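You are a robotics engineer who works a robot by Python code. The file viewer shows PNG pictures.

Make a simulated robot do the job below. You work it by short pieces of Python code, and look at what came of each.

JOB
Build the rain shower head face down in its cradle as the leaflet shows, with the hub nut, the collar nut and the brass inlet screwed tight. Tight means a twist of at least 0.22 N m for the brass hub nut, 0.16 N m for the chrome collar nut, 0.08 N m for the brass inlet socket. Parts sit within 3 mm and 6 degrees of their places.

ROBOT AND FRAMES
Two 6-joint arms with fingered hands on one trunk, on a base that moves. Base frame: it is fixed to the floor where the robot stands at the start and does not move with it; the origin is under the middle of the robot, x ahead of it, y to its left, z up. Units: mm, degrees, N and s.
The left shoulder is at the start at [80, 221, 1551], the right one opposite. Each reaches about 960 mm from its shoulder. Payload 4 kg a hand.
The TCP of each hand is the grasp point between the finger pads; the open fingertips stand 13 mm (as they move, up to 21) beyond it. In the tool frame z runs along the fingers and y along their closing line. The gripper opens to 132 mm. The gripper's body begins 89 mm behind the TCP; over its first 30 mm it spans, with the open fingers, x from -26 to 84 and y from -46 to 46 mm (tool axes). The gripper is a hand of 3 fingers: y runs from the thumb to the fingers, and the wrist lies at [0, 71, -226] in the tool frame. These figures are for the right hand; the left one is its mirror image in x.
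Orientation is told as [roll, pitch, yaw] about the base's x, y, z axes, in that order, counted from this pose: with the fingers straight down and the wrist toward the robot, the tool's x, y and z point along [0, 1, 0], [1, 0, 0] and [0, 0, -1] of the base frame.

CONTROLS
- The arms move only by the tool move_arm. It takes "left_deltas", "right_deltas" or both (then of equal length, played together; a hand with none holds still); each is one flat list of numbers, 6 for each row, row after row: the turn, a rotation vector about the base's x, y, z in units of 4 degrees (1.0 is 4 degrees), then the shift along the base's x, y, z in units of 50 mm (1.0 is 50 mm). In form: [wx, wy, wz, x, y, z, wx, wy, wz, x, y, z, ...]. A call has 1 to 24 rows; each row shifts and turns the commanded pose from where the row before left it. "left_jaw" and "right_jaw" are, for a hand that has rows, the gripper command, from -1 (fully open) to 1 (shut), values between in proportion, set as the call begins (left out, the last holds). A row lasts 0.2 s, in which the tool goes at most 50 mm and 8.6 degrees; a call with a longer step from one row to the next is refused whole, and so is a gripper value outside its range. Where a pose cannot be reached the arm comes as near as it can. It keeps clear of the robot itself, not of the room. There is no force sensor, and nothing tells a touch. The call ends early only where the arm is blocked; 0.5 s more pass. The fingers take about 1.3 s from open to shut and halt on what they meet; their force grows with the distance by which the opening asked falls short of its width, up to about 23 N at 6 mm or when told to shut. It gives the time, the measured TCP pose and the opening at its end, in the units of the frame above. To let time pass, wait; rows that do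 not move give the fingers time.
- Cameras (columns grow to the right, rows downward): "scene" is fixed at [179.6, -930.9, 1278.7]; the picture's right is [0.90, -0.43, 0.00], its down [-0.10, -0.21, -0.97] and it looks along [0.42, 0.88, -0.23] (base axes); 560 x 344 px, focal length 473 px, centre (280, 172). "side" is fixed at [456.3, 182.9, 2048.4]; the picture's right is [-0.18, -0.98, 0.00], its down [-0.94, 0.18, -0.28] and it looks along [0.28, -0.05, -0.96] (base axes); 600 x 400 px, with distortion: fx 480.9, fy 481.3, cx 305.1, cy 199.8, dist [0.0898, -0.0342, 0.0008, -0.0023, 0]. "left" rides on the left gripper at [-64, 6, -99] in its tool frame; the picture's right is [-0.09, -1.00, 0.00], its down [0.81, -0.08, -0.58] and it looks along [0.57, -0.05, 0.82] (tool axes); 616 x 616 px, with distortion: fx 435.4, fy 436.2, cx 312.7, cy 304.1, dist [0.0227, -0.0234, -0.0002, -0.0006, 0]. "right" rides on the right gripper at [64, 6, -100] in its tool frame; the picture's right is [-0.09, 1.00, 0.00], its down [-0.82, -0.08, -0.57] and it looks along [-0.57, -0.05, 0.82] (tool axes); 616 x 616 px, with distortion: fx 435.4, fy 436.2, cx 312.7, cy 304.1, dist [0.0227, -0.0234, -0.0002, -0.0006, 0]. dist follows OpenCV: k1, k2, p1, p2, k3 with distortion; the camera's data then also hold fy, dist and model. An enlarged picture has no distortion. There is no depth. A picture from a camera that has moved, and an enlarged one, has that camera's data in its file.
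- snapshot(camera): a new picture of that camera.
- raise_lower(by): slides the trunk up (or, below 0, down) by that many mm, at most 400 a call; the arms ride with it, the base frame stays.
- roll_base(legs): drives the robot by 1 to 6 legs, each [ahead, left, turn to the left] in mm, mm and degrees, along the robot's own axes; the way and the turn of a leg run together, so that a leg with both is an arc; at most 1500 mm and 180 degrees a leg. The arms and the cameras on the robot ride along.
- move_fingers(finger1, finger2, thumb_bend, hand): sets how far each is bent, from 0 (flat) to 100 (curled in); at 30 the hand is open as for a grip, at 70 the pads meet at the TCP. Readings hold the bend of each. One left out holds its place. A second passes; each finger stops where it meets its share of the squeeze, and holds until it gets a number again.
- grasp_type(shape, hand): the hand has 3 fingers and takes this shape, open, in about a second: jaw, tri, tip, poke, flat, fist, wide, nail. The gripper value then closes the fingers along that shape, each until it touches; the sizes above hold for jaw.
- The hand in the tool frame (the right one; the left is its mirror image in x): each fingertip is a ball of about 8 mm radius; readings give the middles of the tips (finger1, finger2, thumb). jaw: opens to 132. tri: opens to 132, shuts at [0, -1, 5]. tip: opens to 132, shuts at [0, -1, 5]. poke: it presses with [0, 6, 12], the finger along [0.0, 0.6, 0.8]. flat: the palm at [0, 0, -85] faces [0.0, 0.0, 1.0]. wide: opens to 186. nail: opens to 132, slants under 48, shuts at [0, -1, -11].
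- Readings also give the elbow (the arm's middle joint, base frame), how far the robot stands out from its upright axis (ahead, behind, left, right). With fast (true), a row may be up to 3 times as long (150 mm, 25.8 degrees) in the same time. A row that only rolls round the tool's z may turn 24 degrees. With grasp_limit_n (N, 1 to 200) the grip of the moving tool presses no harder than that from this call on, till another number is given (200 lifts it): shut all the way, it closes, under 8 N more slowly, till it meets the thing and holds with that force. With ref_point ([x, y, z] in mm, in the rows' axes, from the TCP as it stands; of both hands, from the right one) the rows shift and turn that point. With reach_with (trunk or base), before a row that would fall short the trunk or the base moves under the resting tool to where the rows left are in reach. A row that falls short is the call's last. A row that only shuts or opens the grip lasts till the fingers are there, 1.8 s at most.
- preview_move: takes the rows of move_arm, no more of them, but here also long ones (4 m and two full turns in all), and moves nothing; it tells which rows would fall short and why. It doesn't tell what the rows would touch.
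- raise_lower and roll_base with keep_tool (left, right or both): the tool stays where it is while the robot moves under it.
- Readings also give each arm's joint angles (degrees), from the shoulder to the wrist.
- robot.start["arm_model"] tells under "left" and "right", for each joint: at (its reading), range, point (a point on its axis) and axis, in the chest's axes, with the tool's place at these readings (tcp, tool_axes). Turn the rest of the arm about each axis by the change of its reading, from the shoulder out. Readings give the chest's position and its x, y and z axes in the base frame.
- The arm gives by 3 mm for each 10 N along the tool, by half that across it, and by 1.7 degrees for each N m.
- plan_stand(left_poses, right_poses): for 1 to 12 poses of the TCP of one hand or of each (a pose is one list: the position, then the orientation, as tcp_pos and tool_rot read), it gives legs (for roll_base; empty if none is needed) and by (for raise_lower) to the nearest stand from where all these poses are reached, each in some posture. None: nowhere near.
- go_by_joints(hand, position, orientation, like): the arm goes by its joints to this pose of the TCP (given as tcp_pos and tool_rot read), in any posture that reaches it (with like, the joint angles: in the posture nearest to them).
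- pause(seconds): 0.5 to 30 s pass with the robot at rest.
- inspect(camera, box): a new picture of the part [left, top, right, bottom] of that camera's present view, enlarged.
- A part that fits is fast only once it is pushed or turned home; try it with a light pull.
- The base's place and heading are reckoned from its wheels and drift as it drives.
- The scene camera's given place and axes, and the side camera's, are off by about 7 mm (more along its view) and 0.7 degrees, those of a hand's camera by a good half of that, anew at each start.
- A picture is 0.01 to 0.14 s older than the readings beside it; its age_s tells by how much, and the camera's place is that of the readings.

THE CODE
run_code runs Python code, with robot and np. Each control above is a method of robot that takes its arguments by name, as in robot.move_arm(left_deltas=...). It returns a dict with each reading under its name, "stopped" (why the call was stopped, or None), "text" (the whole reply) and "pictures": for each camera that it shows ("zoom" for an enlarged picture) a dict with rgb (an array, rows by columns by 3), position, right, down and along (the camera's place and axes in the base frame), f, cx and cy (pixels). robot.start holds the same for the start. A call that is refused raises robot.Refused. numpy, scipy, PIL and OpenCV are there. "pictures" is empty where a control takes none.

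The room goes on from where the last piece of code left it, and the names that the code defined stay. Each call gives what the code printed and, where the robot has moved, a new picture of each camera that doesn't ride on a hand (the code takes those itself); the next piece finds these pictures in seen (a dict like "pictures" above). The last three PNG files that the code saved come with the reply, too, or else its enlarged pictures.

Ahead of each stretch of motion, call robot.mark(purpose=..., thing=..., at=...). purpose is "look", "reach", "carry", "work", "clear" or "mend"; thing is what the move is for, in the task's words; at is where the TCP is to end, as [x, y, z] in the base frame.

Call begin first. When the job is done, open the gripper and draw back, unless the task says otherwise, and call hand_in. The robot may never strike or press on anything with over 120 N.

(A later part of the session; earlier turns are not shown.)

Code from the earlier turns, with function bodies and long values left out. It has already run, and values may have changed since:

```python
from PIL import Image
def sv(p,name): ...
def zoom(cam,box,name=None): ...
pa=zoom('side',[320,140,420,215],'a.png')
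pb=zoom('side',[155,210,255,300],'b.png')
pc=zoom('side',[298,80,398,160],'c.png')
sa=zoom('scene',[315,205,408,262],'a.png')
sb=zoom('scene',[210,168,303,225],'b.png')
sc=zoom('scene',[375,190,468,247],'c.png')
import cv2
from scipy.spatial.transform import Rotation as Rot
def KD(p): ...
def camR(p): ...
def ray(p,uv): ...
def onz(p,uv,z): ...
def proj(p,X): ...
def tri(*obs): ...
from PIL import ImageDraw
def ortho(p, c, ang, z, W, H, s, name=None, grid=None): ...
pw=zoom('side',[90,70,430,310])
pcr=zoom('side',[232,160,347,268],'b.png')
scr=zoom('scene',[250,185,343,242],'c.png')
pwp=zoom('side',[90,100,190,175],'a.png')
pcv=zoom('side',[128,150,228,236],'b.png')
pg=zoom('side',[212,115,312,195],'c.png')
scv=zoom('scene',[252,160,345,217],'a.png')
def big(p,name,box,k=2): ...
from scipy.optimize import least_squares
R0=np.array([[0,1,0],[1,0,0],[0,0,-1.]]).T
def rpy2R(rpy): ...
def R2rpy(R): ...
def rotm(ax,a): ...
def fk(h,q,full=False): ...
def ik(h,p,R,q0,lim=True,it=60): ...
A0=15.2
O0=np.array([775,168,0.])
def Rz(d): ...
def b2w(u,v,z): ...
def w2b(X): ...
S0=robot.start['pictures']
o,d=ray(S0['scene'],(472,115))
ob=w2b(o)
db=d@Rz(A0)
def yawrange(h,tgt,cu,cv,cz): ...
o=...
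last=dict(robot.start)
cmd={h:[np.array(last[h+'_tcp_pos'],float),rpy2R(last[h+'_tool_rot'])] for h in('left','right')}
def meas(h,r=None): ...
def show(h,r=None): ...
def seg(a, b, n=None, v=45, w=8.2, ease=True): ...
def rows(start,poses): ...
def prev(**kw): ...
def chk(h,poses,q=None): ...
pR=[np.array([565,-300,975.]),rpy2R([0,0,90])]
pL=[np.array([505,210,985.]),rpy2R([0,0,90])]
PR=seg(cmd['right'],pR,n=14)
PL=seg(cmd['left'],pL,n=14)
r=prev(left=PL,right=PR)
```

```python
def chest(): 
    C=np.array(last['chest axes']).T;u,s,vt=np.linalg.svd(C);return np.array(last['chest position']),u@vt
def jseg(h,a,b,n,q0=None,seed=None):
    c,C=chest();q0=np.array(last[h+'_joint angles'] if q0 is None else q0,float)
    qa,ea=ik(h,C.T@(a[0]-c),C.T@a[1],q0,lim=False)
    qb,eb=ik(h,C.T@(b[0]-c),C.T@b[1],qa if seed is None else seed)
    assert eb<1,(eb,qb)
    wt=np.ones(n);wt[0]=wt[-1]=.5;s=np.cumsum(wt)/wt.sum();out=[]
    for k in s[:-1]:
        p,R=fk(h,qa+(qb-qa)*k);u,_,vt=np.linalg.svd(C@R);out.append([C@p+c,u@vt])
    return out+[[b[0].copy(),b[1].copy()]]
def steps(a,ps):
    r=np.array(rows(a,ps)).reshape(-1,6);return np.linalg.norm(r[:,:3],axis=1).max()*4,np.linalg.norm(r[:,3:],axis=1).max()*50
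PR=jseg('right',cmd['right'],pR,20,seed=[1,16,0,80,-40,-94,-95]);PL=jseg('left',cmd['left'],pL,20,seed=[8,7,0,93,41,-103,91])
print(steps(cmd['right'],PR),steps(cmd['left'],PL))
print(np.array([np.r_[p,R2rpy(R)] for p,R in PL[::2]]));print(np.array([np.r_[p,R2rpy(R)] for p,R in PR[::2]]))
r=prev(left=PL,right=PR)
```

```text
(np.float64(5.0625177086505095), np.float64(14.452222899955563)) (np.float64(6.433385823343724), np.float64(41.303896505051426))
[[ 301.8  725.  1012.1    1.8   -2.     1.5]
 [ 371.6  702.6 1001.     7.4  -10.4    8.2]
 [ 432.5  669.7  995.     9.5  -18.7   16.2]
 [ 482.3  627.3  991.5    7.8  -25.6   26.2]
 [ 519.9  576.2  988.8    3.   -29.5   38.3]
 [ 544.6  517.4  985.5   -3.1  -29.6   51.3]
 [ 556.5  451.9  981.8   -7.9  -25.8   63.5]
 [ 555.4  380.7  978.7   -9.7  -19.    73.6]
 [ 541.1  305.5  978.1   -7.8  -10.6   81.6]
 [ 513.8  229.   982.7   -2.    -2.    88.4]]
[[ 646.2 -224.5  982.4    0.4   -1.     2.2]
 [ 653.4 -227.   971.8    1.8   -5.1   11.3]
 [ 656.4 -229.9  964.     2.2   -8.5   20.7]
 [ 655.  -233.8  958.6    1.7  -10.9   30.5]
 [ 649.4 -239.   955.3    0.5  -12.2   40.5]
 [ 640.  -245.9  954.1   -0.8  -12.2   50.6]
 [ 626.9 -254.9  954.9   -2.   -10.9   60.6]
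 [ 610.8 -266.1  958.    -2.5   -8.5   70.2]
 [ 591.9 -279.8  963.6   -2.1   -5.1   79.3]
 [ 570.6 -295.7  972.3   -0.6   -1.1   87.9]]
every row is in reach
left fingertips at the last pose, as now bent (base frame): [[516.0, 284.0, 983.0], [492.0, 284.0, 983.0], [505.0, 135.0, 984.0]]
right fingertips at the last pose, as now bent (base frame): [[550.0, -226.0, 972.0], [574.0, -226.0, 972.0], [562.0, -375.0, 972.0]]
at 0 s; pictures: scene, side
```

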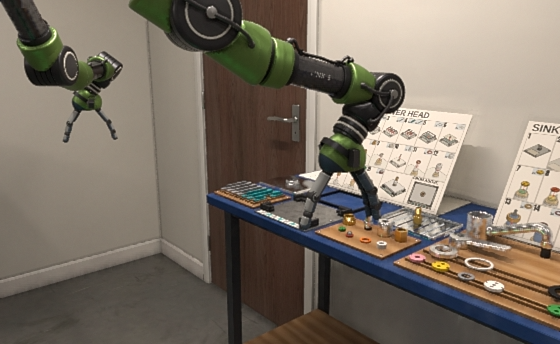

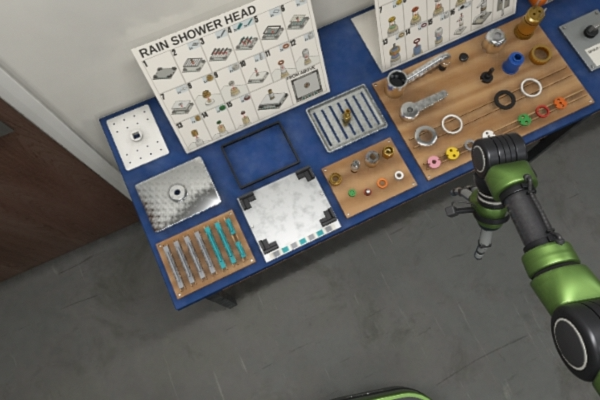

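```python
def jaw(w): return float(np.clip(1-w/66,-1,1))
log=[]
def go(left=None,right=None,lw=None,rw=None,quiet=False,**kw):
    global last
    P={h:ps for h,ps in(('left',left),('right',right)) if ps is not None}
    n=max(len(p) for p in P.values())
    for h in P: P[h]=list(P[h])+[P[h][-1]]*(n-len(P[h]))
    for i in range(0,n,24):
        a=dict(kw)
        for h in P: a[h+'_deltas']=rows(cmd[h],P[h][i:i+24])
        if lw is not None:a['left_jaw']=jaw(lw)
        if rw is not None:a['right_jaw']=jaw(rw)
        r=robot.move_arm(**a);last=r;log.append(r)
        for h in P: cmd[h]=[x.copy() for x in P[h][i:i+24][-1]]
        if r['stopped']:
            print('STOPPED',r['text']);break
    if not quiet:
        for h in P: show(h)
    return r
robot.mark(purpose='reach',thing='face plate',at=[565,-300,975])
r=go(left=PL,right=PR,lw=24,rw=50);print(r['text']);print(r['pictures'].keys())
```

```text
t=5.2 left pos [505.2 210.8 986.7] rot [0.3, 0.0, 89.8] w 25.5 cmd-meas [-0.2 -0.8 -1.7] stop None
   tips [[-12.8, 21.0, 4.9], [12.9, 20.0, 5.1], [-0.4, -21.5, 3.8]] q [8.0, 7.2, 0.0, 94.2, 40.9, -104.1, 91.3] chest [3.6, 0.3, 1549.8]
t=5.2 right pos [ 561.8 -300.5  975.7] rot [0.3, 0.1, 90.0] w 49.5 cmd-meas [ 3.2  0.5 -0.7] stop None
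   tips [[12.8, 32.0, 4.7], [-12.2, 32.3, 5.1], [-0.5, -34.8, 4.1]] q [1.1, 15.3, 0.0, 81.7, -40.1, -94.8, -95.5] chest [3.6, 0.3, 1549.8]
time: 5.2
left_tcp_pos: [505.2, 210.8, 986.7]
left_tool_rot: [0.3, 0.0, 89.8]
left_gripper_width: 25.5
left_shape: jaw
left_bend: [63.0, 63.0, 62.0]
left_fingertips: [[-12.8, 21.0, 4.9], [12.9, 20.0, 5.1], [-0.4, -21.5, 3.8]]
left_joint angles: [8.0, 7.2, 0.0, 94.2, 40.9, -104.1, 91.3]
left_elbow: [164.5, 233.7, 1182.6]
right_tcp_pos: [561.8, -300.5, 975.7]
right_tool_rot: [0.3, 0.1, 90.0]
right_gripper_width: 49.5
right_shape: jaw
right_bend: [55.0, 55.0, 55.0]
right_fingertips: [[12.8, 32.0, 4.7], [-12.2, 32.3, 5.1], [-0.5, -34.8, 4.1]]
right_joint angles: [1.1, 15.3, 0.0, 81.7, -40.1, -94.8, -95.5]
right_elbow: [217.4, -223.8, 1197.5]
left joints allow a turn about the tool's z of: [20.0, -80.0]
right joints allow a turn about the tool's z of: [30.0, -70.0]
trunk travel left (down, up): [-803.0, 37.0]
robot x, y, heading: [2.4, -0.5, 0.0]
stands out: [605.0, 290.0, 337.0, 371.0]
chest position: [3.6, 0.3, 1549.8]
chest axes: [[1.0, 0.0, -0.0024], [0.0, 1.0, 0.0], [0.0024, 0.0, 1.0]]
dict_keys([])
at 5 s; pictures: scene, side
```

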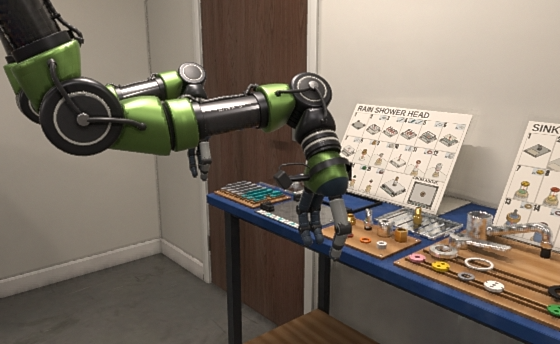

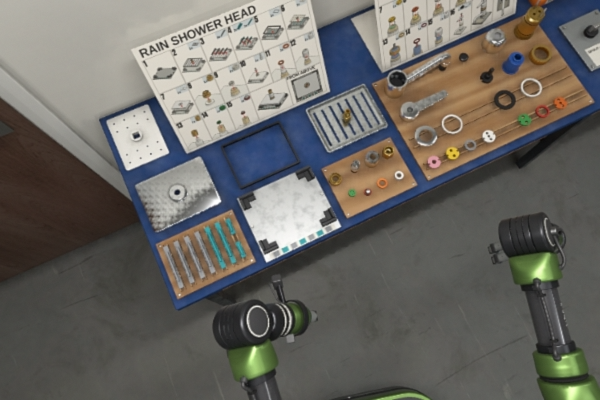

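```python
ref={}
ref['s1']=zoom('scene',[335,100,428,157]);ref['s2']=zoom('scene',[325,140,418,197]);ref['s3']=zoom('scene',[385,110,478,167])
big(ref['s1'],'a.png',(0,0,560,344),2);big(ref['s2'],'b.png',(0,0,560,344),2);big(ref['s3'],'c.png',(0,0,560,344),2)
ref['cr']=zoom('scene',[250,185,343,242]);ref['sm']=zoom('scene',[315,205,408,262]);ref['fp']=zoom('scene',[372,190,465,247]);ref['cv']=zoom('scene',[252,160,345,217]);ref['g']=zoom('scene',[300,175,393,232])
```

```text
at 5 s; pictures: a.png, b.png, c.png
```

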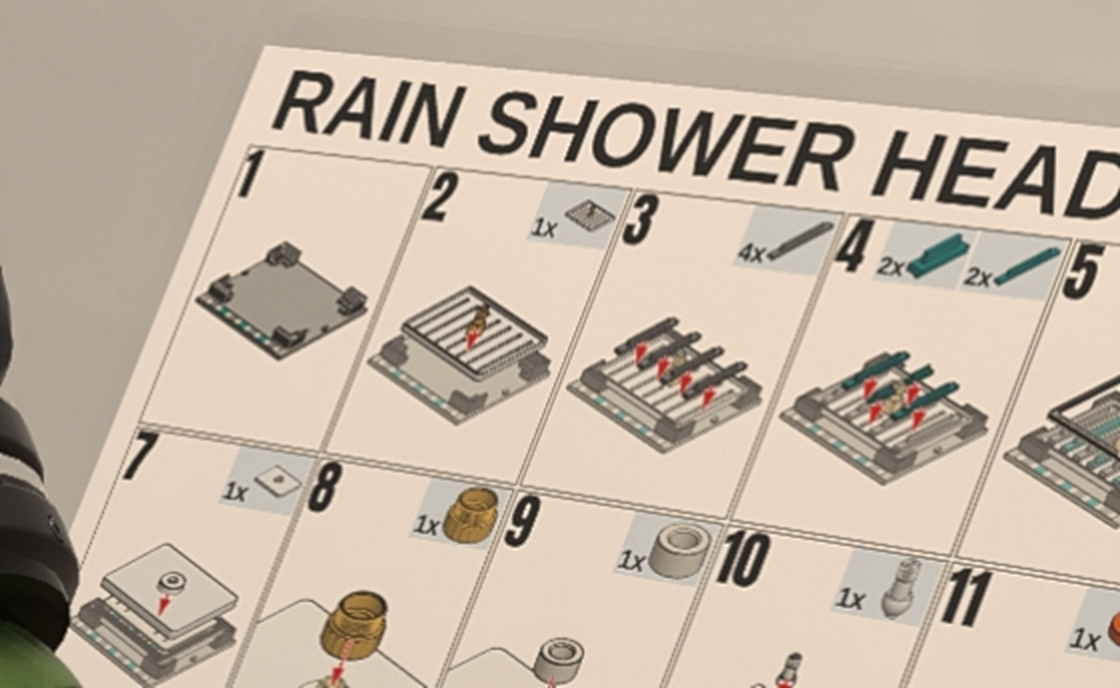

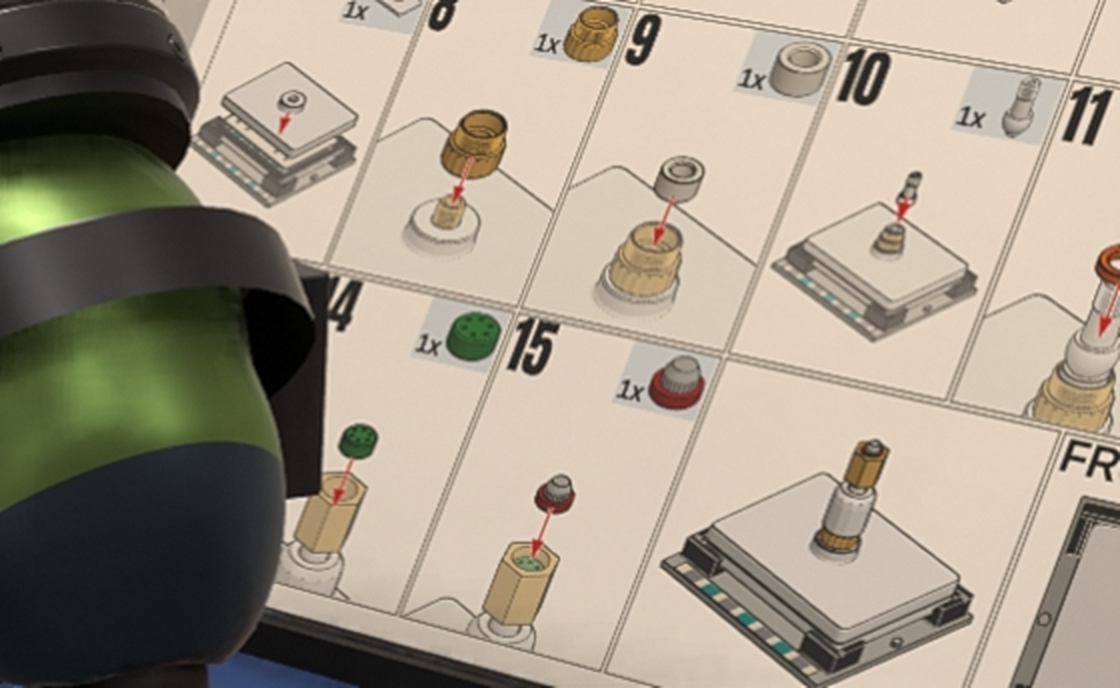

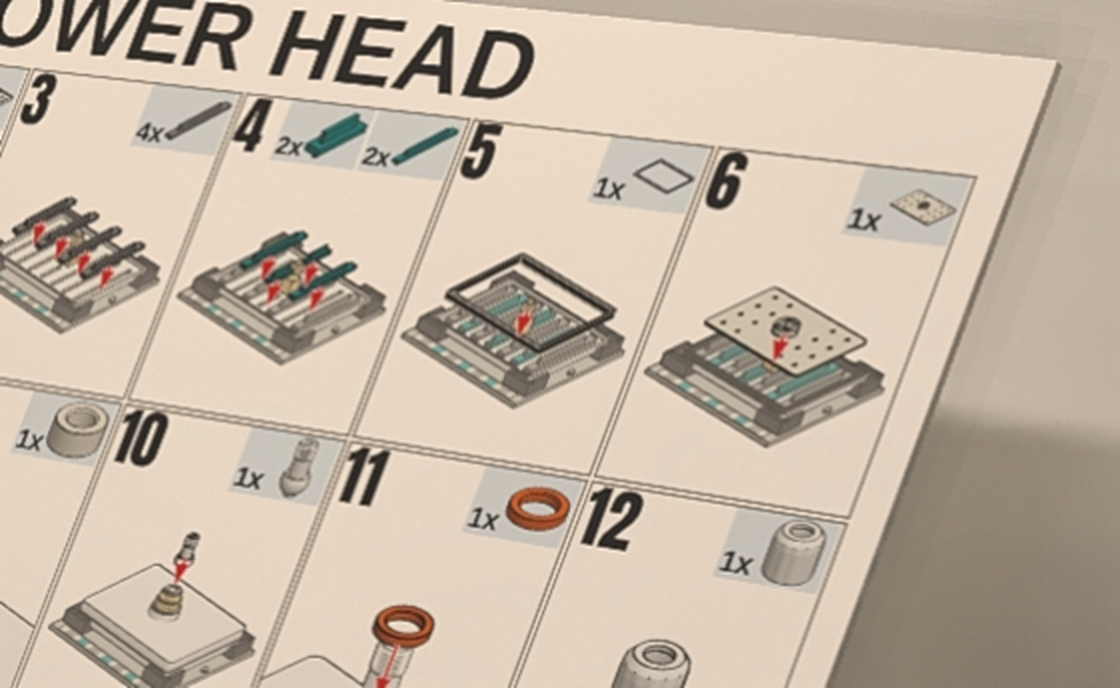

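```python
robot.mark(purpose='reach',thing='face plate',at=[958,-43,976])
r=robot.roll_base(legs=[[346,56,15.2]]);last=r;print(r['text'])
for h in cmd: cmd[h]=list(meas(h))
hl=robot.snapshot(camera='left')['pictures']['left'];hr=robot.snapshot(camera='right')['pictures']['right'];sv(hl,'a.png');sv(hr,'b.png')
```

```text
time: 8.4
left_tcp_pos: [759.9, 444.4, 985.5]
left_tool_rot: [0.3, 0.1, 106.1]
left_gripper_width: 25.5
left_shape: jaw
left_bend: [63.0, 63.0, 62.0]
left_fingertips: [[-12.8, 21.0, 4.9], [12.9, 20.0, 5.1], [-0.4, -21.5, 3.8]]
left_joint angles: [8.0, 7.3, 0.0, 94.2, 40.9, -104.1, 91.4]
left_elbow: [426.2, 369.3, 1184.3]
right_tcp_pos: [958.1, -31.0, 976.4]
right_tool_rot: [0.3, -0.1, 106.3]
right_gripper_width: 49.5
right_shape: jaw
right_bend: [55.0, 55.0, 55.0]
right_fingertips: [[12.8, 32.0, 4.7], [-12.2, 32.3, 5.1], [-0.5, -34.8, 4.1]]
right_joint angles: [1.1, 15.4, 0.0, 81.8, -40.1, -94.9, -95.6]
right_elbow: [602.8, -54.3, 1200.0]
trunk travel left (down, up): [-803.0, 37.0]
robot x, y, heading: [331.4, 100.4, 16.4]
stands out: [606.0, 290.0, 338.0, 371.0]
chest position: [338.6, 102.2, 1550.5]
chest axes: [[0.96, 0.2799, -0.0034], [-0.2799, 0.96, -0.0003], [0.0031, 0.0013, 1.0]]
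at 8 s; pictures: scene, side, a.png, b.png
```

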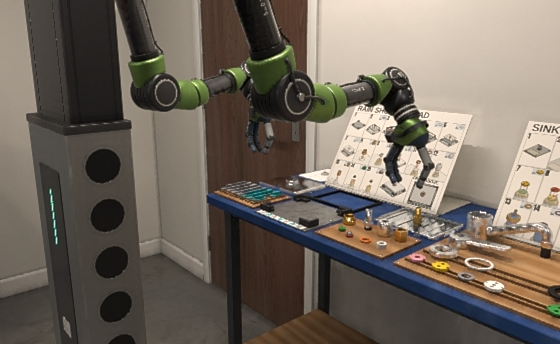

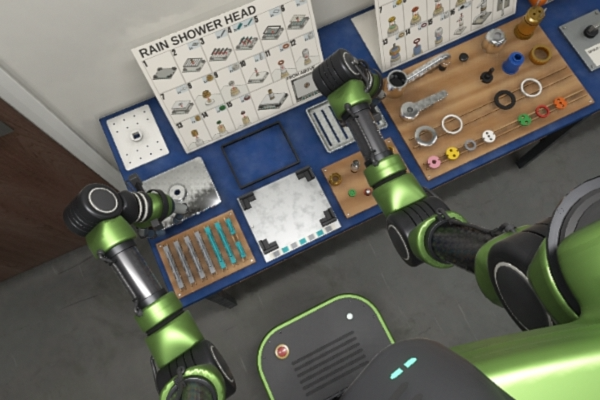

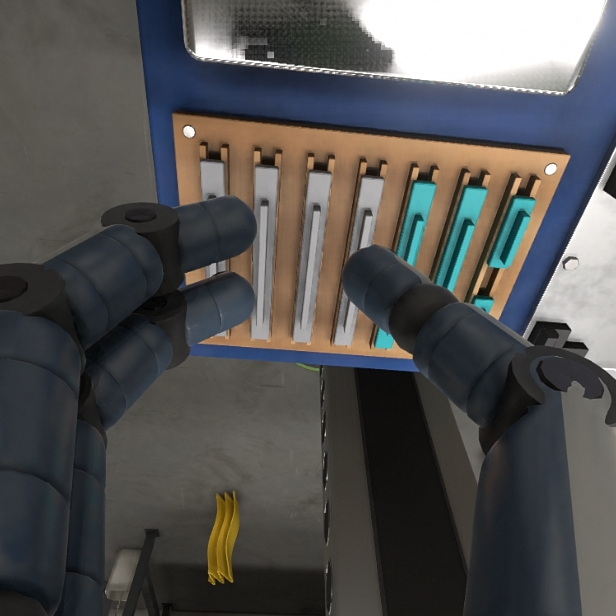

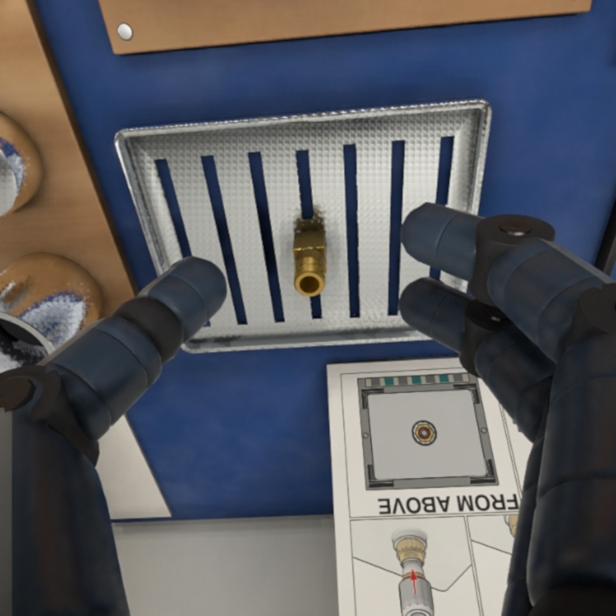

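```python
def snap(cam): 
    p=robot.snapshot(camera=cam)['pictures'][cam];p['cam']=cam;p['rd']=last;return p
def zoom(cam,box,name=None):
    p=robot.inspect(camera=cam,box=[int(round(x)) for x in box])['pictures']['zoom'];p['cam']=cam;p['rd']=last
    if name: sv(p,name)
    return p
def tipsW(h,r=None):
    r=r or last;p,R=meas(h,r);return np.array(r[h+'_fingertips'])@R.T+p
def sphere_outline(p,c,rad,n=60):
    d=c-p['position'];L=np.linalg.norm(d);d=d/L;a=np.cross(d,[0.3,0.5,0.8]);a/=np.linalg.norm(a);b=np.cross(d,a)
    t=np.linspace(0,2*np.pi,n);return c-d*rad**2/L+rad*np.sqrt(1-rad**2/L**2)*(np.cos(t)[:,None]*a+np.sin(t)[:,None]*b)
def draw(p,curves,name,k=1.5,col=(255,0,0),gam=1,crop=None):
    im=(255*(p['rgb']/255.)**gam).astype(np.uint8)
    x0,y0=0,0
    if crop is not None: x0,y0,x1,y1=crop;im=im[y0:y1,x0:x1]
    im=cv2.resize(im,None,fx=k,fy=k,interpolation=cv2.INTER_CUBIC)
    for c in curves:
        uv=(np.atleast_2d(proj(p,c))+.5-[x0,y0])*k-.5
        if len(uv)==1: cv2.drawMarker(im,tuple(np.round(uv[0]).astype(int)),col,cv2.MARKER_CROSS,12,1)
        else: cv2.polylines(im,[np.round(uv*16).astype(np.int32)],False,col,1,cv2.LINE_AA,4)
    if name:Image.fromarray(im).save(name)
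    return im
V={}
V['l0']=snap('left');V['r0']=snap('right')
V['l0t']=zoom('left',[170,140,430,400]);V['r0t']=zoom('right',[150,110,490,450])
draw(V['l0t'],[sphere_outline(V['l0t'],c,8) for c in tipsW('left')],'a.png',gam=.7)
draw(V['r0t'],[sphere_outline(V['r0t'],c,8) for c in tipsW('right')],'b.png',gam=.7)
for h,k in(('left','l0'),('right','r0')):
    p,R=meas(h);print(h,(V[k]['position']-p)@R,np.round(camR(V[k])@R,4).tolist())
print({a:b for a,b in V['l0t'].items() if a not in('rgb','rd')})
```

```text
left [ -64.6    6.  -100.4] [[-0.0927, -0.9957, 0.0033], [0.814, -0.0777, -0.5756], [0.5734, -0.0507, 0.8177]]
right [  63.5    6.6 -100.3] [[-0.0938, 0.9956, 0.0003], [-0.8151, -0.0766, -0.5742], [-0.5716, -0.0542, 0.8187]]
{'position': array([ 820.8,  468.4, 1085.5]), 'right': array([ 0.4, -0.9, -0. ]), 'down': array([-0.8, -0.3,  0.6]), 'along': array([-0.5, -0.2, -0.8]), 'f': 1033.7, 'cx': 337.7, 'cy': 388.3, 'age_s': 0.029, 'cam': 'left'}
at 8 s; pictures: a.png, b.png
```

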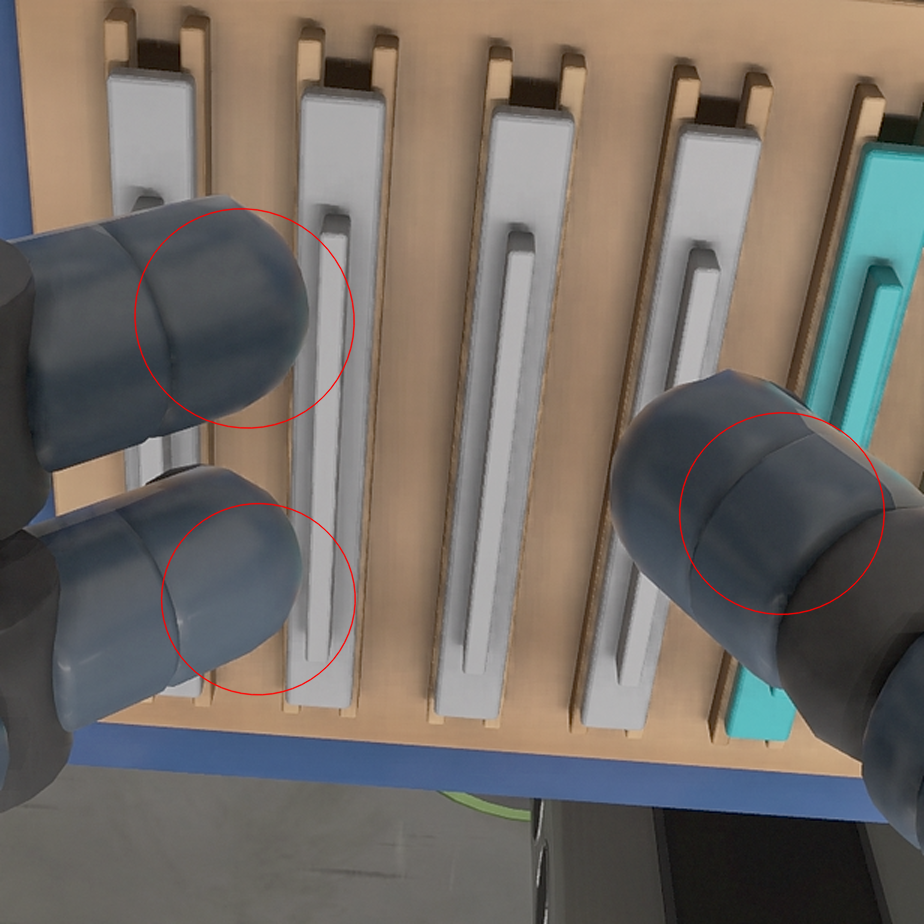

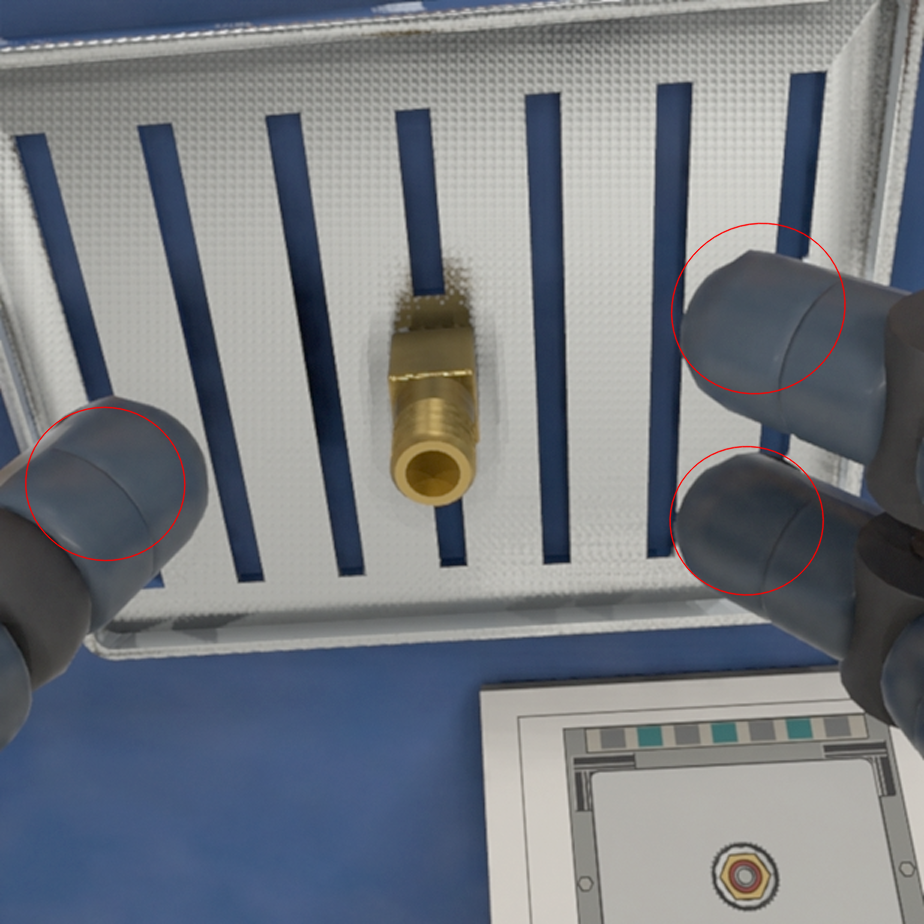

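```python
from scipy.ndimage import map_coordinates,gaussian_filter
def samp(im,uv):
    return np.stack([map_coordinates(im[...,c],[uv[...,1],uv[...,0]],order=1,mode='nearest') for c in range(im.shape[2])],-1)
def blob(p,uv,r,show=None):
    # centre of a low-saturation round head on a coloured board
    im=gaussian_filter(p['rgb'].astype(float),(1,1,0));s=(im.max(2)-im.min(2))/(im.max(2)+8)
    c=np.array(uv,float)
    for it in range(3):
        t=np.linspace(0,2*np.pi,36,endpoint=False);rr=np.linspace(0,2*r,80)
        P=c+np.stack([np.cos(t),np.sin(t)],-1)[:,None]*rr[None,:,None]
        v=samp(s[...,None],P)[...,0];th=(np.median(v[:,:10])+np.median(v[:,-10:]))/2
        k=np.argmax(v>th,1);E=P[np.arange(36),k];c=np.array(cv2.fitEllipse(E.astype(np.float32))[0])
    return c
for p in (pa,pb,pc,pcr,pwp,pcv,pg,pw):p['cam']='side'
for p in (sa,sb,sc,scr,scv):p['cam']='scene'
V['l0a']=zoom('left',[160,90,300,230]);V['l0b']=zoom('left',[470,140,610,280]);V['r0a']=zoom('right',[90,10,290,210]);V['r0b']=zoom('right',[310,60,510,260])
Image.fromarray(np.vstack([np.hstack([V['l0a']['rgb'],V['l0b']['rgb']]),np.hstack([V['r0a']['rgb'],V['r0b']['rgb']])])).save('a.png')
Image.fromarray(np.vstack([np.hstack([ref['cr']['rgb'],ref['sm']['rgb']]),np.hstack([ref['fp']['rgb'],ref['g']['rgb']])])).save('b.png')
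```

```text
at 8 s; pictures: a.png, b.png
```

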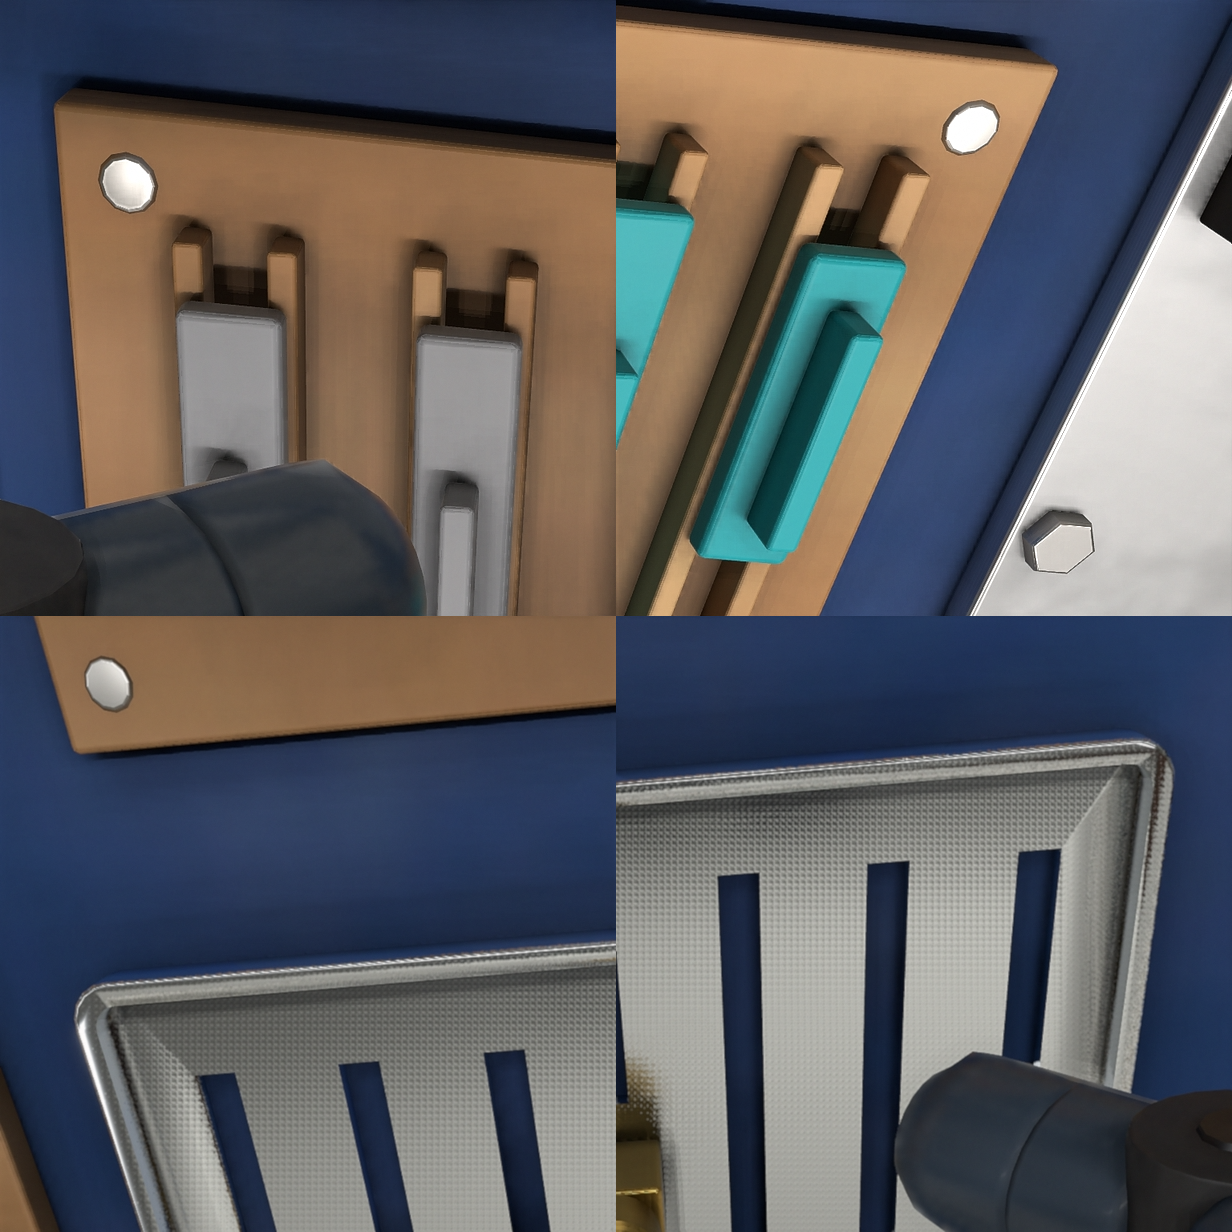

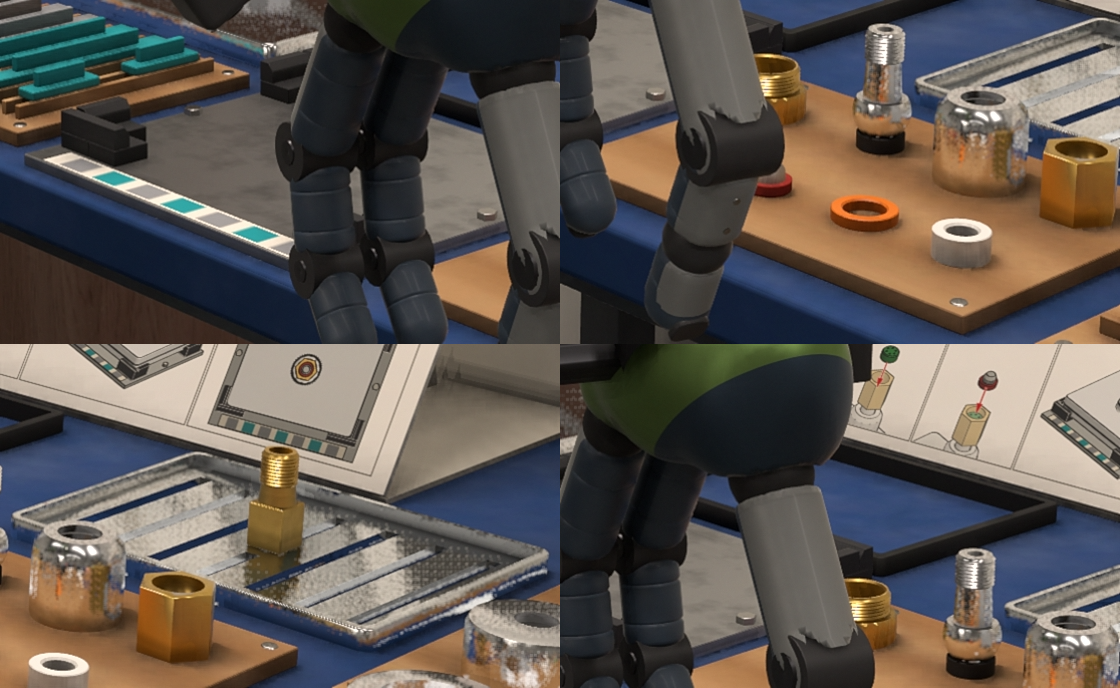

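```python
CAL={c:np.zeros(6) for c in('left','right','side','scene')}   # rotvec(deg, camera axes), shift (camera axes)
def fix(p,cal=None,extra=None):
    x=CAL[p['cam']] if cal is None else cal
    if extra is not None:x=x+extra
    R=camR(p);q=dict(p);Rn=Rot.from_rotvec(np.radians(x[:3])).as_matrix().T@R
    q['position']=np.array(p['position'])+R.T@x[3:];q['right'],q['down'],q['along']=Rn;return q
OBS=[]
def ob(p,name,uv,s=1.):
    K,D=KD(p);n=cv2.undistortPoints(np.array([[uv]],float),K,D)[0,0];OBS.append((p,name,n,s/p['f']))
def edge(p,uv,nrm,k=8,pol=0,sig=1.,ch=None):
    key=('_g',sig)
    if key not in p:p[key]=gaussian_filter(p['rgb'].astype(np.float32),(sig,sig,0))
    im=p[key];t=np.arange(-k,k+.01,.25);P=uv[:,None]+nrm[:,None]*t[None,:,None];v=samp(im,P)
    if ch is not None: g=np.gradient(v@np.array(ch,float),axis=1);g=g*pol if pol else abs(g)
    elif pol: g=np.gradient(v.mean(-1),axis=1)*pol
    else: g=np.linalg.norm(np.gradient(v,axis=1),axis=-1)
    g=gaussian_filter(g,(0,2));i=g.argmax(1);return uv+nrm*t[i][:,None],g.max(1)*4
TIP=[]
def tipobs(p,i,pts,k=5):
    pts=np.array(pts,float);A=np.c_[2*pts,np.ones(len(pts))];s=np.linalg.lstsq(A,(pts**2).sum(1),rcond=None)[0];c=s[:2];rad=np.sqrt(s[2]+c@c)
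    m=(pts-c).mean(0);a0=np.arctan2(m[1],m[0]);t=a0+np.radians(np.linspace(-50,50,21));n=np.c_[np.cos(t),np.sin(t)]
    E,g=edge(p,c+rad*n,n,k);K,D=KD(p);TIP.append((p,i,cv2.undistortPoints(E[:,None],K,D)[:,0]));return E
for i,pts in enumerate([[(308,310),(300,265),(280,232),(298,355),(270,392)],[(302,565),(290,520),(270,492),(292,610),(265,645)],[(611,485),(620,435),(645,400),(620,530),(640,562)]]): tipobs(V['l0t'],i,np.array(pts)/1.5)
for i,pts in enumerate([[(680,335),(690,300),(712,272),(688,368),(712,395)],[(676,520),(685,488),(708,464),(686,550),(708,575)],[(208,485),(198,442),(172,415),(200,515),(180,542)]]): tipobs(V['r0t'],i,np.array(pts)/1.5)
for p,n,uv,r in [(V['l0a'],'S_bl',(128,182),28),(V['l0b'],'S_br',(355,128),27),(V['r0a'],'P_br',(109,68),26),(pb,'S_bl',(102,156),5.5),(pb,'S_br',(408,15),5.5),(pb,'S_fl',(189,370),5.5),(pb,'S_fr',(502,221),5.5),(pa,'P_bl',(64,158),6),(pa,'P_fr',(529,230),6),(pc,'P_br',(502,300),5.5),(pcr,'P_fl',(515,199),5),(pcr,'P_bl',(430,37),5)]:
    c=blob(p,uv,r);ob(p,n,c,1 if p['cam']!='side' else .5)
for p,n,uv in [(V['l0b'],'C_l',(449,548)),(pcr,'C_l',(162,242)),(pcr,'C_r',(419,122)),(scr,'C_l',(192,109)),(scr,'C_r',(486,212)),(sb,'S_fl',(44,144)),(sb,'S_fr',(260,227)),(sb,'S_br',(469,175)),(sa,'P_fl',(27,158)),(sa,'P_fr',(399,302)),(sc,'P_br',(251,302)),
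   (pc,'post',(297.5,154)),(sc,'post',(261,106)),(V['r0t'],'post',(433/1.5,473/1.5)),
   (V['r0t'],'slot7f',(31/1.5,134/1.5)),(V['r0t'],'slot1f',(807/1.5,72/1.5)),(V['r0t'],'slot6b',(251/1.5,581/1.5)),(V['r0t'],'slot3b',(556/1.5,563/1.5)),
   (pc,'slot7f',(455,217)),(pc,'slot1f',(217,325)),(pc,'slot6b',(326,75)),(pc,'slot3b',(209,127))]:
    ob(p,n,uv,1.2)
PT={}
def BA(verbose=True):
    names=sorted({o[1] for o in OBS});cams=list(CAL)
    keys=[]
    def key(p): return (p['cam'],tuple(np.round(p['position'],1)))
    for o in OBS+TIP:
        if o[0]['cam'] in('left','right') and key(o[0]) not in keys:keys.append(key(o[0]))
    for n in names:
        if n not in PT:
            o=[o for o in OBS if o[1]==n][0];p=fix(o[0]);d=camR(p).T@np.r_[o[2],1];PT[n]=p['position']+d*(868-p['position'][2])/d[2]
    x0=np.r_[np.concatenate([CAL[c] for c in cams]),np.concatenate([PT[n] for n in names]),np.zeros(6*len(keys)),7.8]
    Rs=[camR(o[0]) for o in OBS];Rt=[camR(o[0]) for o in TIP];tw=[tipsW(o[0]['cam'],o[0]['rd'])[o[1]] for o in TIP]
    n0=24+3*len(names)
    def res(x,split=False):
        cal={c:x[6*i:6*i+6] for i,c in enumerate(cams)};X=x[24:n0].reshape(-1,3);ex=x[n0:-1].reshape(-1,6);r=[];cache={}
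        def cam(p,R,useex=True):
            k=key(p)+(useex,)
            if k not in cache:
                c=cal[p['cam']]+(ex[keys.index(key(p))] if useex and key(p) in keys else 0)
                cache[k]=(Rot.from_rotvec(np.radians(c[:3])).as_matrix().T@R,p['position']+R.T@c[3:])
            return cache[k]
        for (p,n,uv,s),R in zip(OBS,Rs):
            Rn,o=cam(p,R);c=Rn@(X[names.index(n)]-o);r+=list((c[:2]/c[2]-uv)/s)
        no=len(r)
        for (p,i,E),R,w in zip(TIP,Rt,tw):
            Rn,o=cam(p,R,False);c=Rn@(w-o);d=np.c_[E,np.ones(len(E))];d/=np.linalg.norm(d,axis=1)[:,None]
            r+=list((np.linalg.norm(np.cross(d,c),axis=1)-x[-1])/1.2)
        nt=len(r)
        for c in cams: r+=list(cal[c]/([.4,.4,.4,3,3,3] if c in('left','right') else [1.5,1.5,1.5,20,20,20]))
        r+=list((ex/[.08,.08,.08,.4,.4,.4]).ravel());r.append((x[-1]-7.8)/.4)
        # screws of both boards share one height
        z=[X[i,2] for i,n in enumerate(names) if n[:2] in('S_','P_')];r+=list((np.array(z)-np.mean(z))/.3)
        return (np.array(r),no,nt) if split else np.array(r)
    s=least_squares(res,x0,loss='soft_l1',f_scale=2.);x=s.x
    for i,c in enumerate(cams):CAL[c]=x[6*i:6*i+6]
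    for i,n in enumerate(names):PT[n]=x[24+3*i:27+3*i]
    r,no,nt=res(x,True);sd=np.sqrt(np.diag(np.linalg.inv(s.jac.T@s.jac)))
    if verbose:
        for i,c in enumerate(cams):print(c,np.round(CAL[c],2).tolist(),'+-',np.round(sd[6*i:6*i+6],2).tolist())
        print('tip r',x[-1],'rms',r[:no].std(),r[no:nt].std() if nt>no else 0)
        for i,n in enumerate(names):print(n,PT[n],'+-',sd[24+3*i:27+3*i])
        for i,o in enumerate(OBS):
            if np.abs(r[2*i:2*i+2]).max()>2.5:print('  big',o[0]['cam'],o[1],r[2*i:2*i+2])
BA()
```

```text
left [-0.08, -0.0, 0.01, 4.94, 1.96, -2.93] +- [0.36, 0.34, 0.23, 0.83, 0.86, 1.76]
right [-0.07, -0.13, -0.53, -1.44, -0.71, -3.1] +- [0.35, 0.36, 0.26, 0.85, 0.82, 1.36]
side [-0.21, -0.39, -0.51, 1.98, -4.56, 1.04] +- [0.53, 0.44, 0.18, 9.89, 11.72, 3.2]
scene [-0.22, -0.65, -0.12, 16.5, 0.12, 5.35] +- [0.19, 0.24, 0.18, 5.7, 4.84, 4.69]
tip r 8.589695045055754 rms 0.23279007542967586 0.36867232631038077
C_l [754.7 269.2 859.6] +- [1.  1.2 1.8]
C_r [807.8  79.4 859.8] +- [1.  1.2 1.8]
P_bl [870.1  59.4 858.7] +- [0.9 0.9 1.7]
P_br [ 921.1 -122.5  858.7] +- [1.2 1.1 1.7]
P_fl [742.4  23.4 858.7] +- [1.  1.2 1.7]
P_fr [ 793.4 -158.6  858.7] +- [1.3 1.4 1.7]
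S_bl [746.1 501.5 858.7] +- [1.4 1.2 1.7]
S_br [797.3 319.  858.7] +- [1.  0.9 1.7]
S_fl [618.2 465.5 858.7] +- [1.6 1.4 1.7]
S_fr [669.4 283.1 858.7] +- [1.1 1.2 1.7]
post [1006.2  -24.7  898.1] +- [1.3 0.8 1.8]
slot1f [935.3  30.1 854.6] +- [1.2 1.  2.2]
slot3b [1050.5   12.6  856.6] +- [2.  1.1 2.8]
slot6b [1069.7  -56.6  857.3] +- [2.9 1.2 4. ]
slot7f [ 975.3 -109.1  852.8] +- [ 4.2  3.2 10.7]
at 8 s; pictures: none, as the robot has not moved
```

```python
A0=15.65;O0=np.r_[((PT['C_l']+PT['C_r'])/2)[:2],0]
def orth(p,u,v,z,W,H,s,name=None,grid=10,gam=1,marks=()):
    # bench-frame top view, up=+u, right=-v, labels are bench coordinates
    im=ortho(fix(p),b2w(u,v,z)[:2],A0,z,W,H,s);im=(255*(im/255.)**gam).astype(np.uint8);h,w=im.shape[:2]
    I=Image.fromarray(im);d=ImageDraw.Draw(I,'RGBA')
    if grid:
        for g in np.arange(np.ceil((v-W/2)/grid)*grid,v+W/2,grid):
            x=w/2-(g-v)*s;d.line([(x,0),(x,h)],fill=(255,255,0,60));d.text((x+2,2),str(int(g)),fill=(255,60,60))
        for g in np.arange(np.ceil((u-H/2)/grid)*grid,u+H/2,grid):
            y=h/2-(g-u)*s;d.line([(0,y),(w,y)],fill=(255,255,0,60));d.text((2,y+2),str(int(g)),fill=(255,60,60))
    for m in marks:
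        m=np.array(m);d.line([(w/2-(b-v)*s,h/2-(a-u)*s) for a,b in m[:,:2]],fill=(255,0,0,255))
    if name:I.save(name)
    return np.array(I)
V['r0w']=zoom('right',[100,60,510,400])
orth(V['r0'],162,-252,855,200,160,5.5,'a.png')
orth(pcr,0,0,866,220,190,5,'b.png',gam=.7)
for n in PT:print(n,w2b(PT[n]))
```

```text
C_l [ -0.   98.5 859.6]
C_r [  0.  -98.5 859.8]
P_bl [  54.6 -134.6  858.7]
P_br [  54.6 -323.6  858.7]
P_fl [ -78.1 -134.8  858.7]
P_fr [ -78.1 -323.9  858.7]
S_bl [ 54.4 324.5 858.7]
S_br [ 54.5 135.  858.7]
S_fl [-78.5 324.4 858.7]
S_fr [-78.4 134.9 858.7]
post [ 163.  -252.4  898.1]
slot1f [ 109.5 -180.4  854.6]
slot3b [ 215.7 -228.4  856.6]
slot6b [ 215.4 -300.2  857.3]
slot7f [ 110.4 -325.2  852.8]
at 8 s; pictures: a.png, b.png
```

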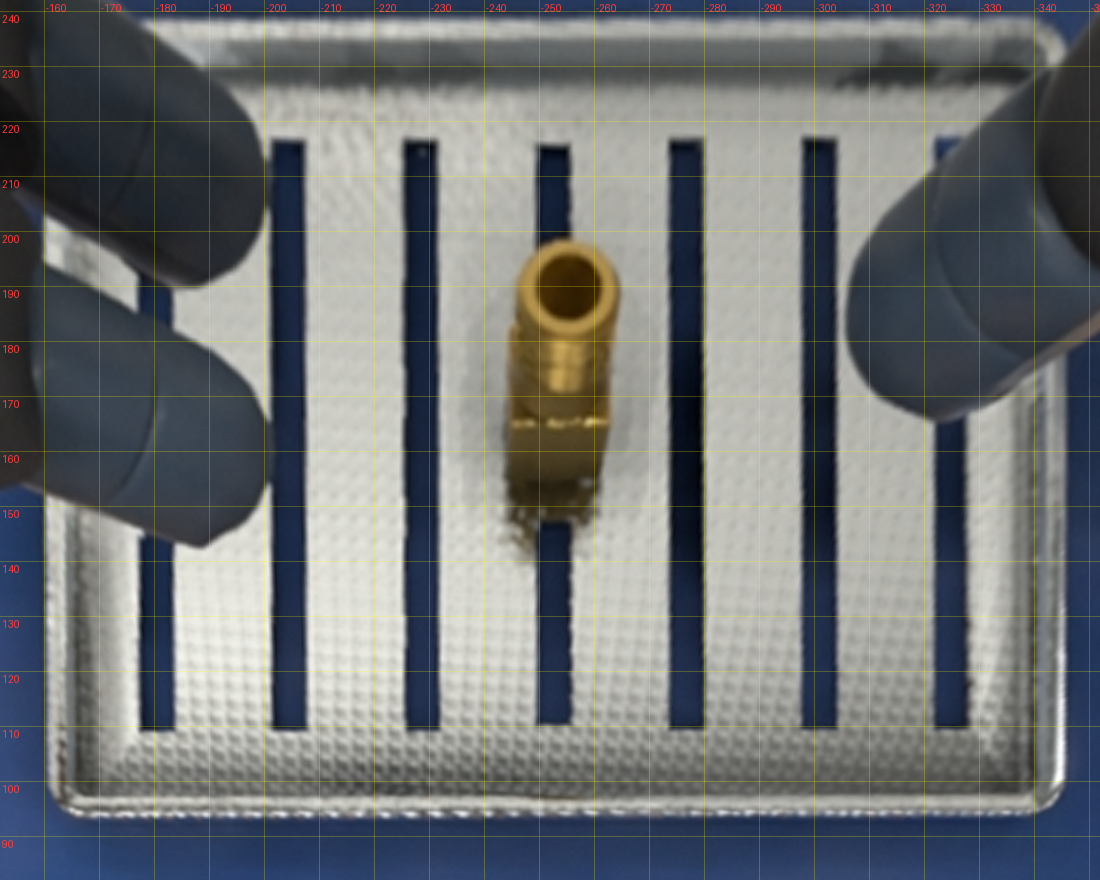

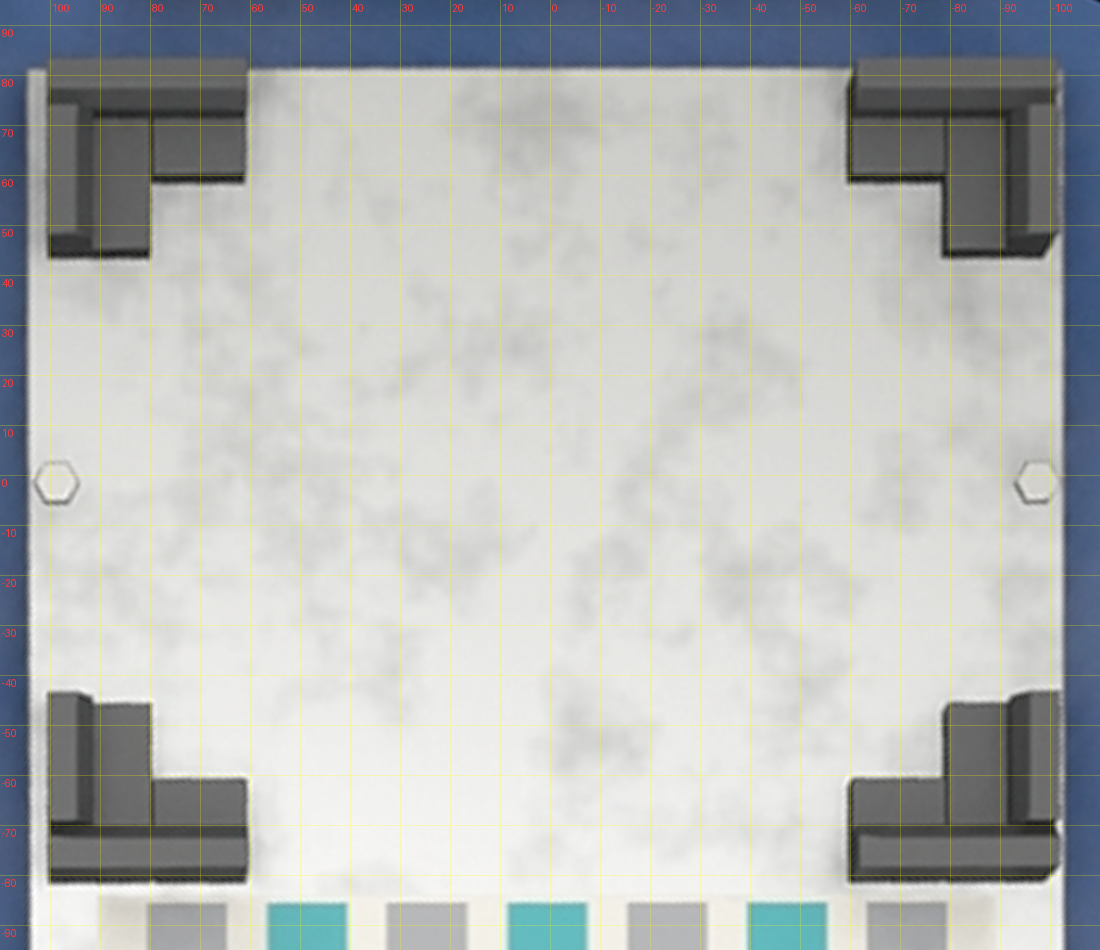

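```python
def pose(u,v,z,yaw=90,tilt=None):
    R=rpy2R([0,0,A0+yaw])
    if tilt is not None: R=Rot.from_rotvec(Rz(A0)@np.radians(tilt)).as_matrix()@R
    return [b2w(u,v,z),R]
def showb(h,r=None):
    r=r or last;p,R=meas(h,r);e=Rot.from_matrix(Rz(-A0)@R@R0.T).as_euler('xyz',degrees=True)
    print(f"t={r['time']} {h} bench",w2b(p),'rpy',np.round(e,2).tolist(),'w',r[h+'_gripper_width'],'cmd-meas',(cmd[h][0]-p)@Rz(A0),np.round(np.degrees(Rot.from_matrix(cmd[h][1]@R.T).as_rotvec())@Rz(A0),2).tolist(),'stop',r.get('stopped'));print('   tips',r[h+'_fingertips'],'q',r[h+'_joint angles'],'chest',r['chest position'])
show=showb
def spline(a,wps,v=40,w=8.0,n=None,vend=None):
    # flowing path through waypoints: corners rounded, speed eased at both ends
    P=[a]+list(wps);pos=np.array([p[0] for p in P]);rv=[np.zeros(3)]
    dense=[];
    for p,q in zip(P[:-1],P[1:]):
        d=np.linalg.norm(q[0]-p[0]);r=Rot.from_matrix(q[1]@p[1].T).as_rotvec();vv=q[2] if len(q)>2 else v
        m=max(d/vv,np.degrees(np.linalg.norm(r))/w,.05);k=int(np.ceil(m*20))
        dense+=[(p[0]+(q[0]-p[0])*s,Rot.from_rotvec(r*s).as_matrix()@p[1]) for s in np.arange(1,k+1)/k]
    X=np.array([a[0]]*20+[d[0] for d in dense]+[P[-1][0]]*20);M=np.array([a[1]]*20+[d[1] for d in dense]+[P[-1][1]]*20)
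    ker=np.ones(21)/21;f=lambda Y:np.apply_along_axis(lambda y:np.convolve(y,ker,'valid'),0,Y)
    X=f(X);M=f(M);n=n or int(np.ceil((len(X)-1)/20));out=[]
    for i in np.round(np.linspace(0,len(X)-1,n+1)[1:]).astype(int):
        u,_,vt=np.linalg.svd(M[i]);out.append([X[i],u@vt])
    return out
def mv(h,*wps,w=None,v=40,hold=0,**kw):
    ps=spline(cmd[h],wps,v=v);ps+=[ps[-1]]*hold
    es,q=chk(h,ps)
    if max(es)>2: print('model: short',es);prev(**{h:ps[:24]});raise RuntimeError('reach')
    return go(**{h:ps,h[0]+'w':w},**kw)
robot.mark(purpose='reach',thing='face plate',at=list(b2w(163.2,-252.8,874)))
mv('right',pose(163.2,-252.8,935,90.2),pose(163.2,-252.8,905,90.2),v=30)
V['r1']=snap('right');sv(V['r1'],'a.png')
```

```text
t=9.8 right bench [ 160.1 -250.9  905.7] rpy [0.2, 0.2, 90.05] w 49.5 cmd-meas [ 3.1 -1.9 -0.7] [0.2, -0.2, 0.15] stop None
   tips [[12.8, 32.0, 4.7], [-12.2, 32.3, 5.1], [-0.5, -34.8, 4.1]] q [1.7, 25.9, 0.0, 54.0, -40.8, -81.6, -84.3] chest [337.6, 102.8, 1549.4]
at 10 s; pictures: scene, side, a.png
```

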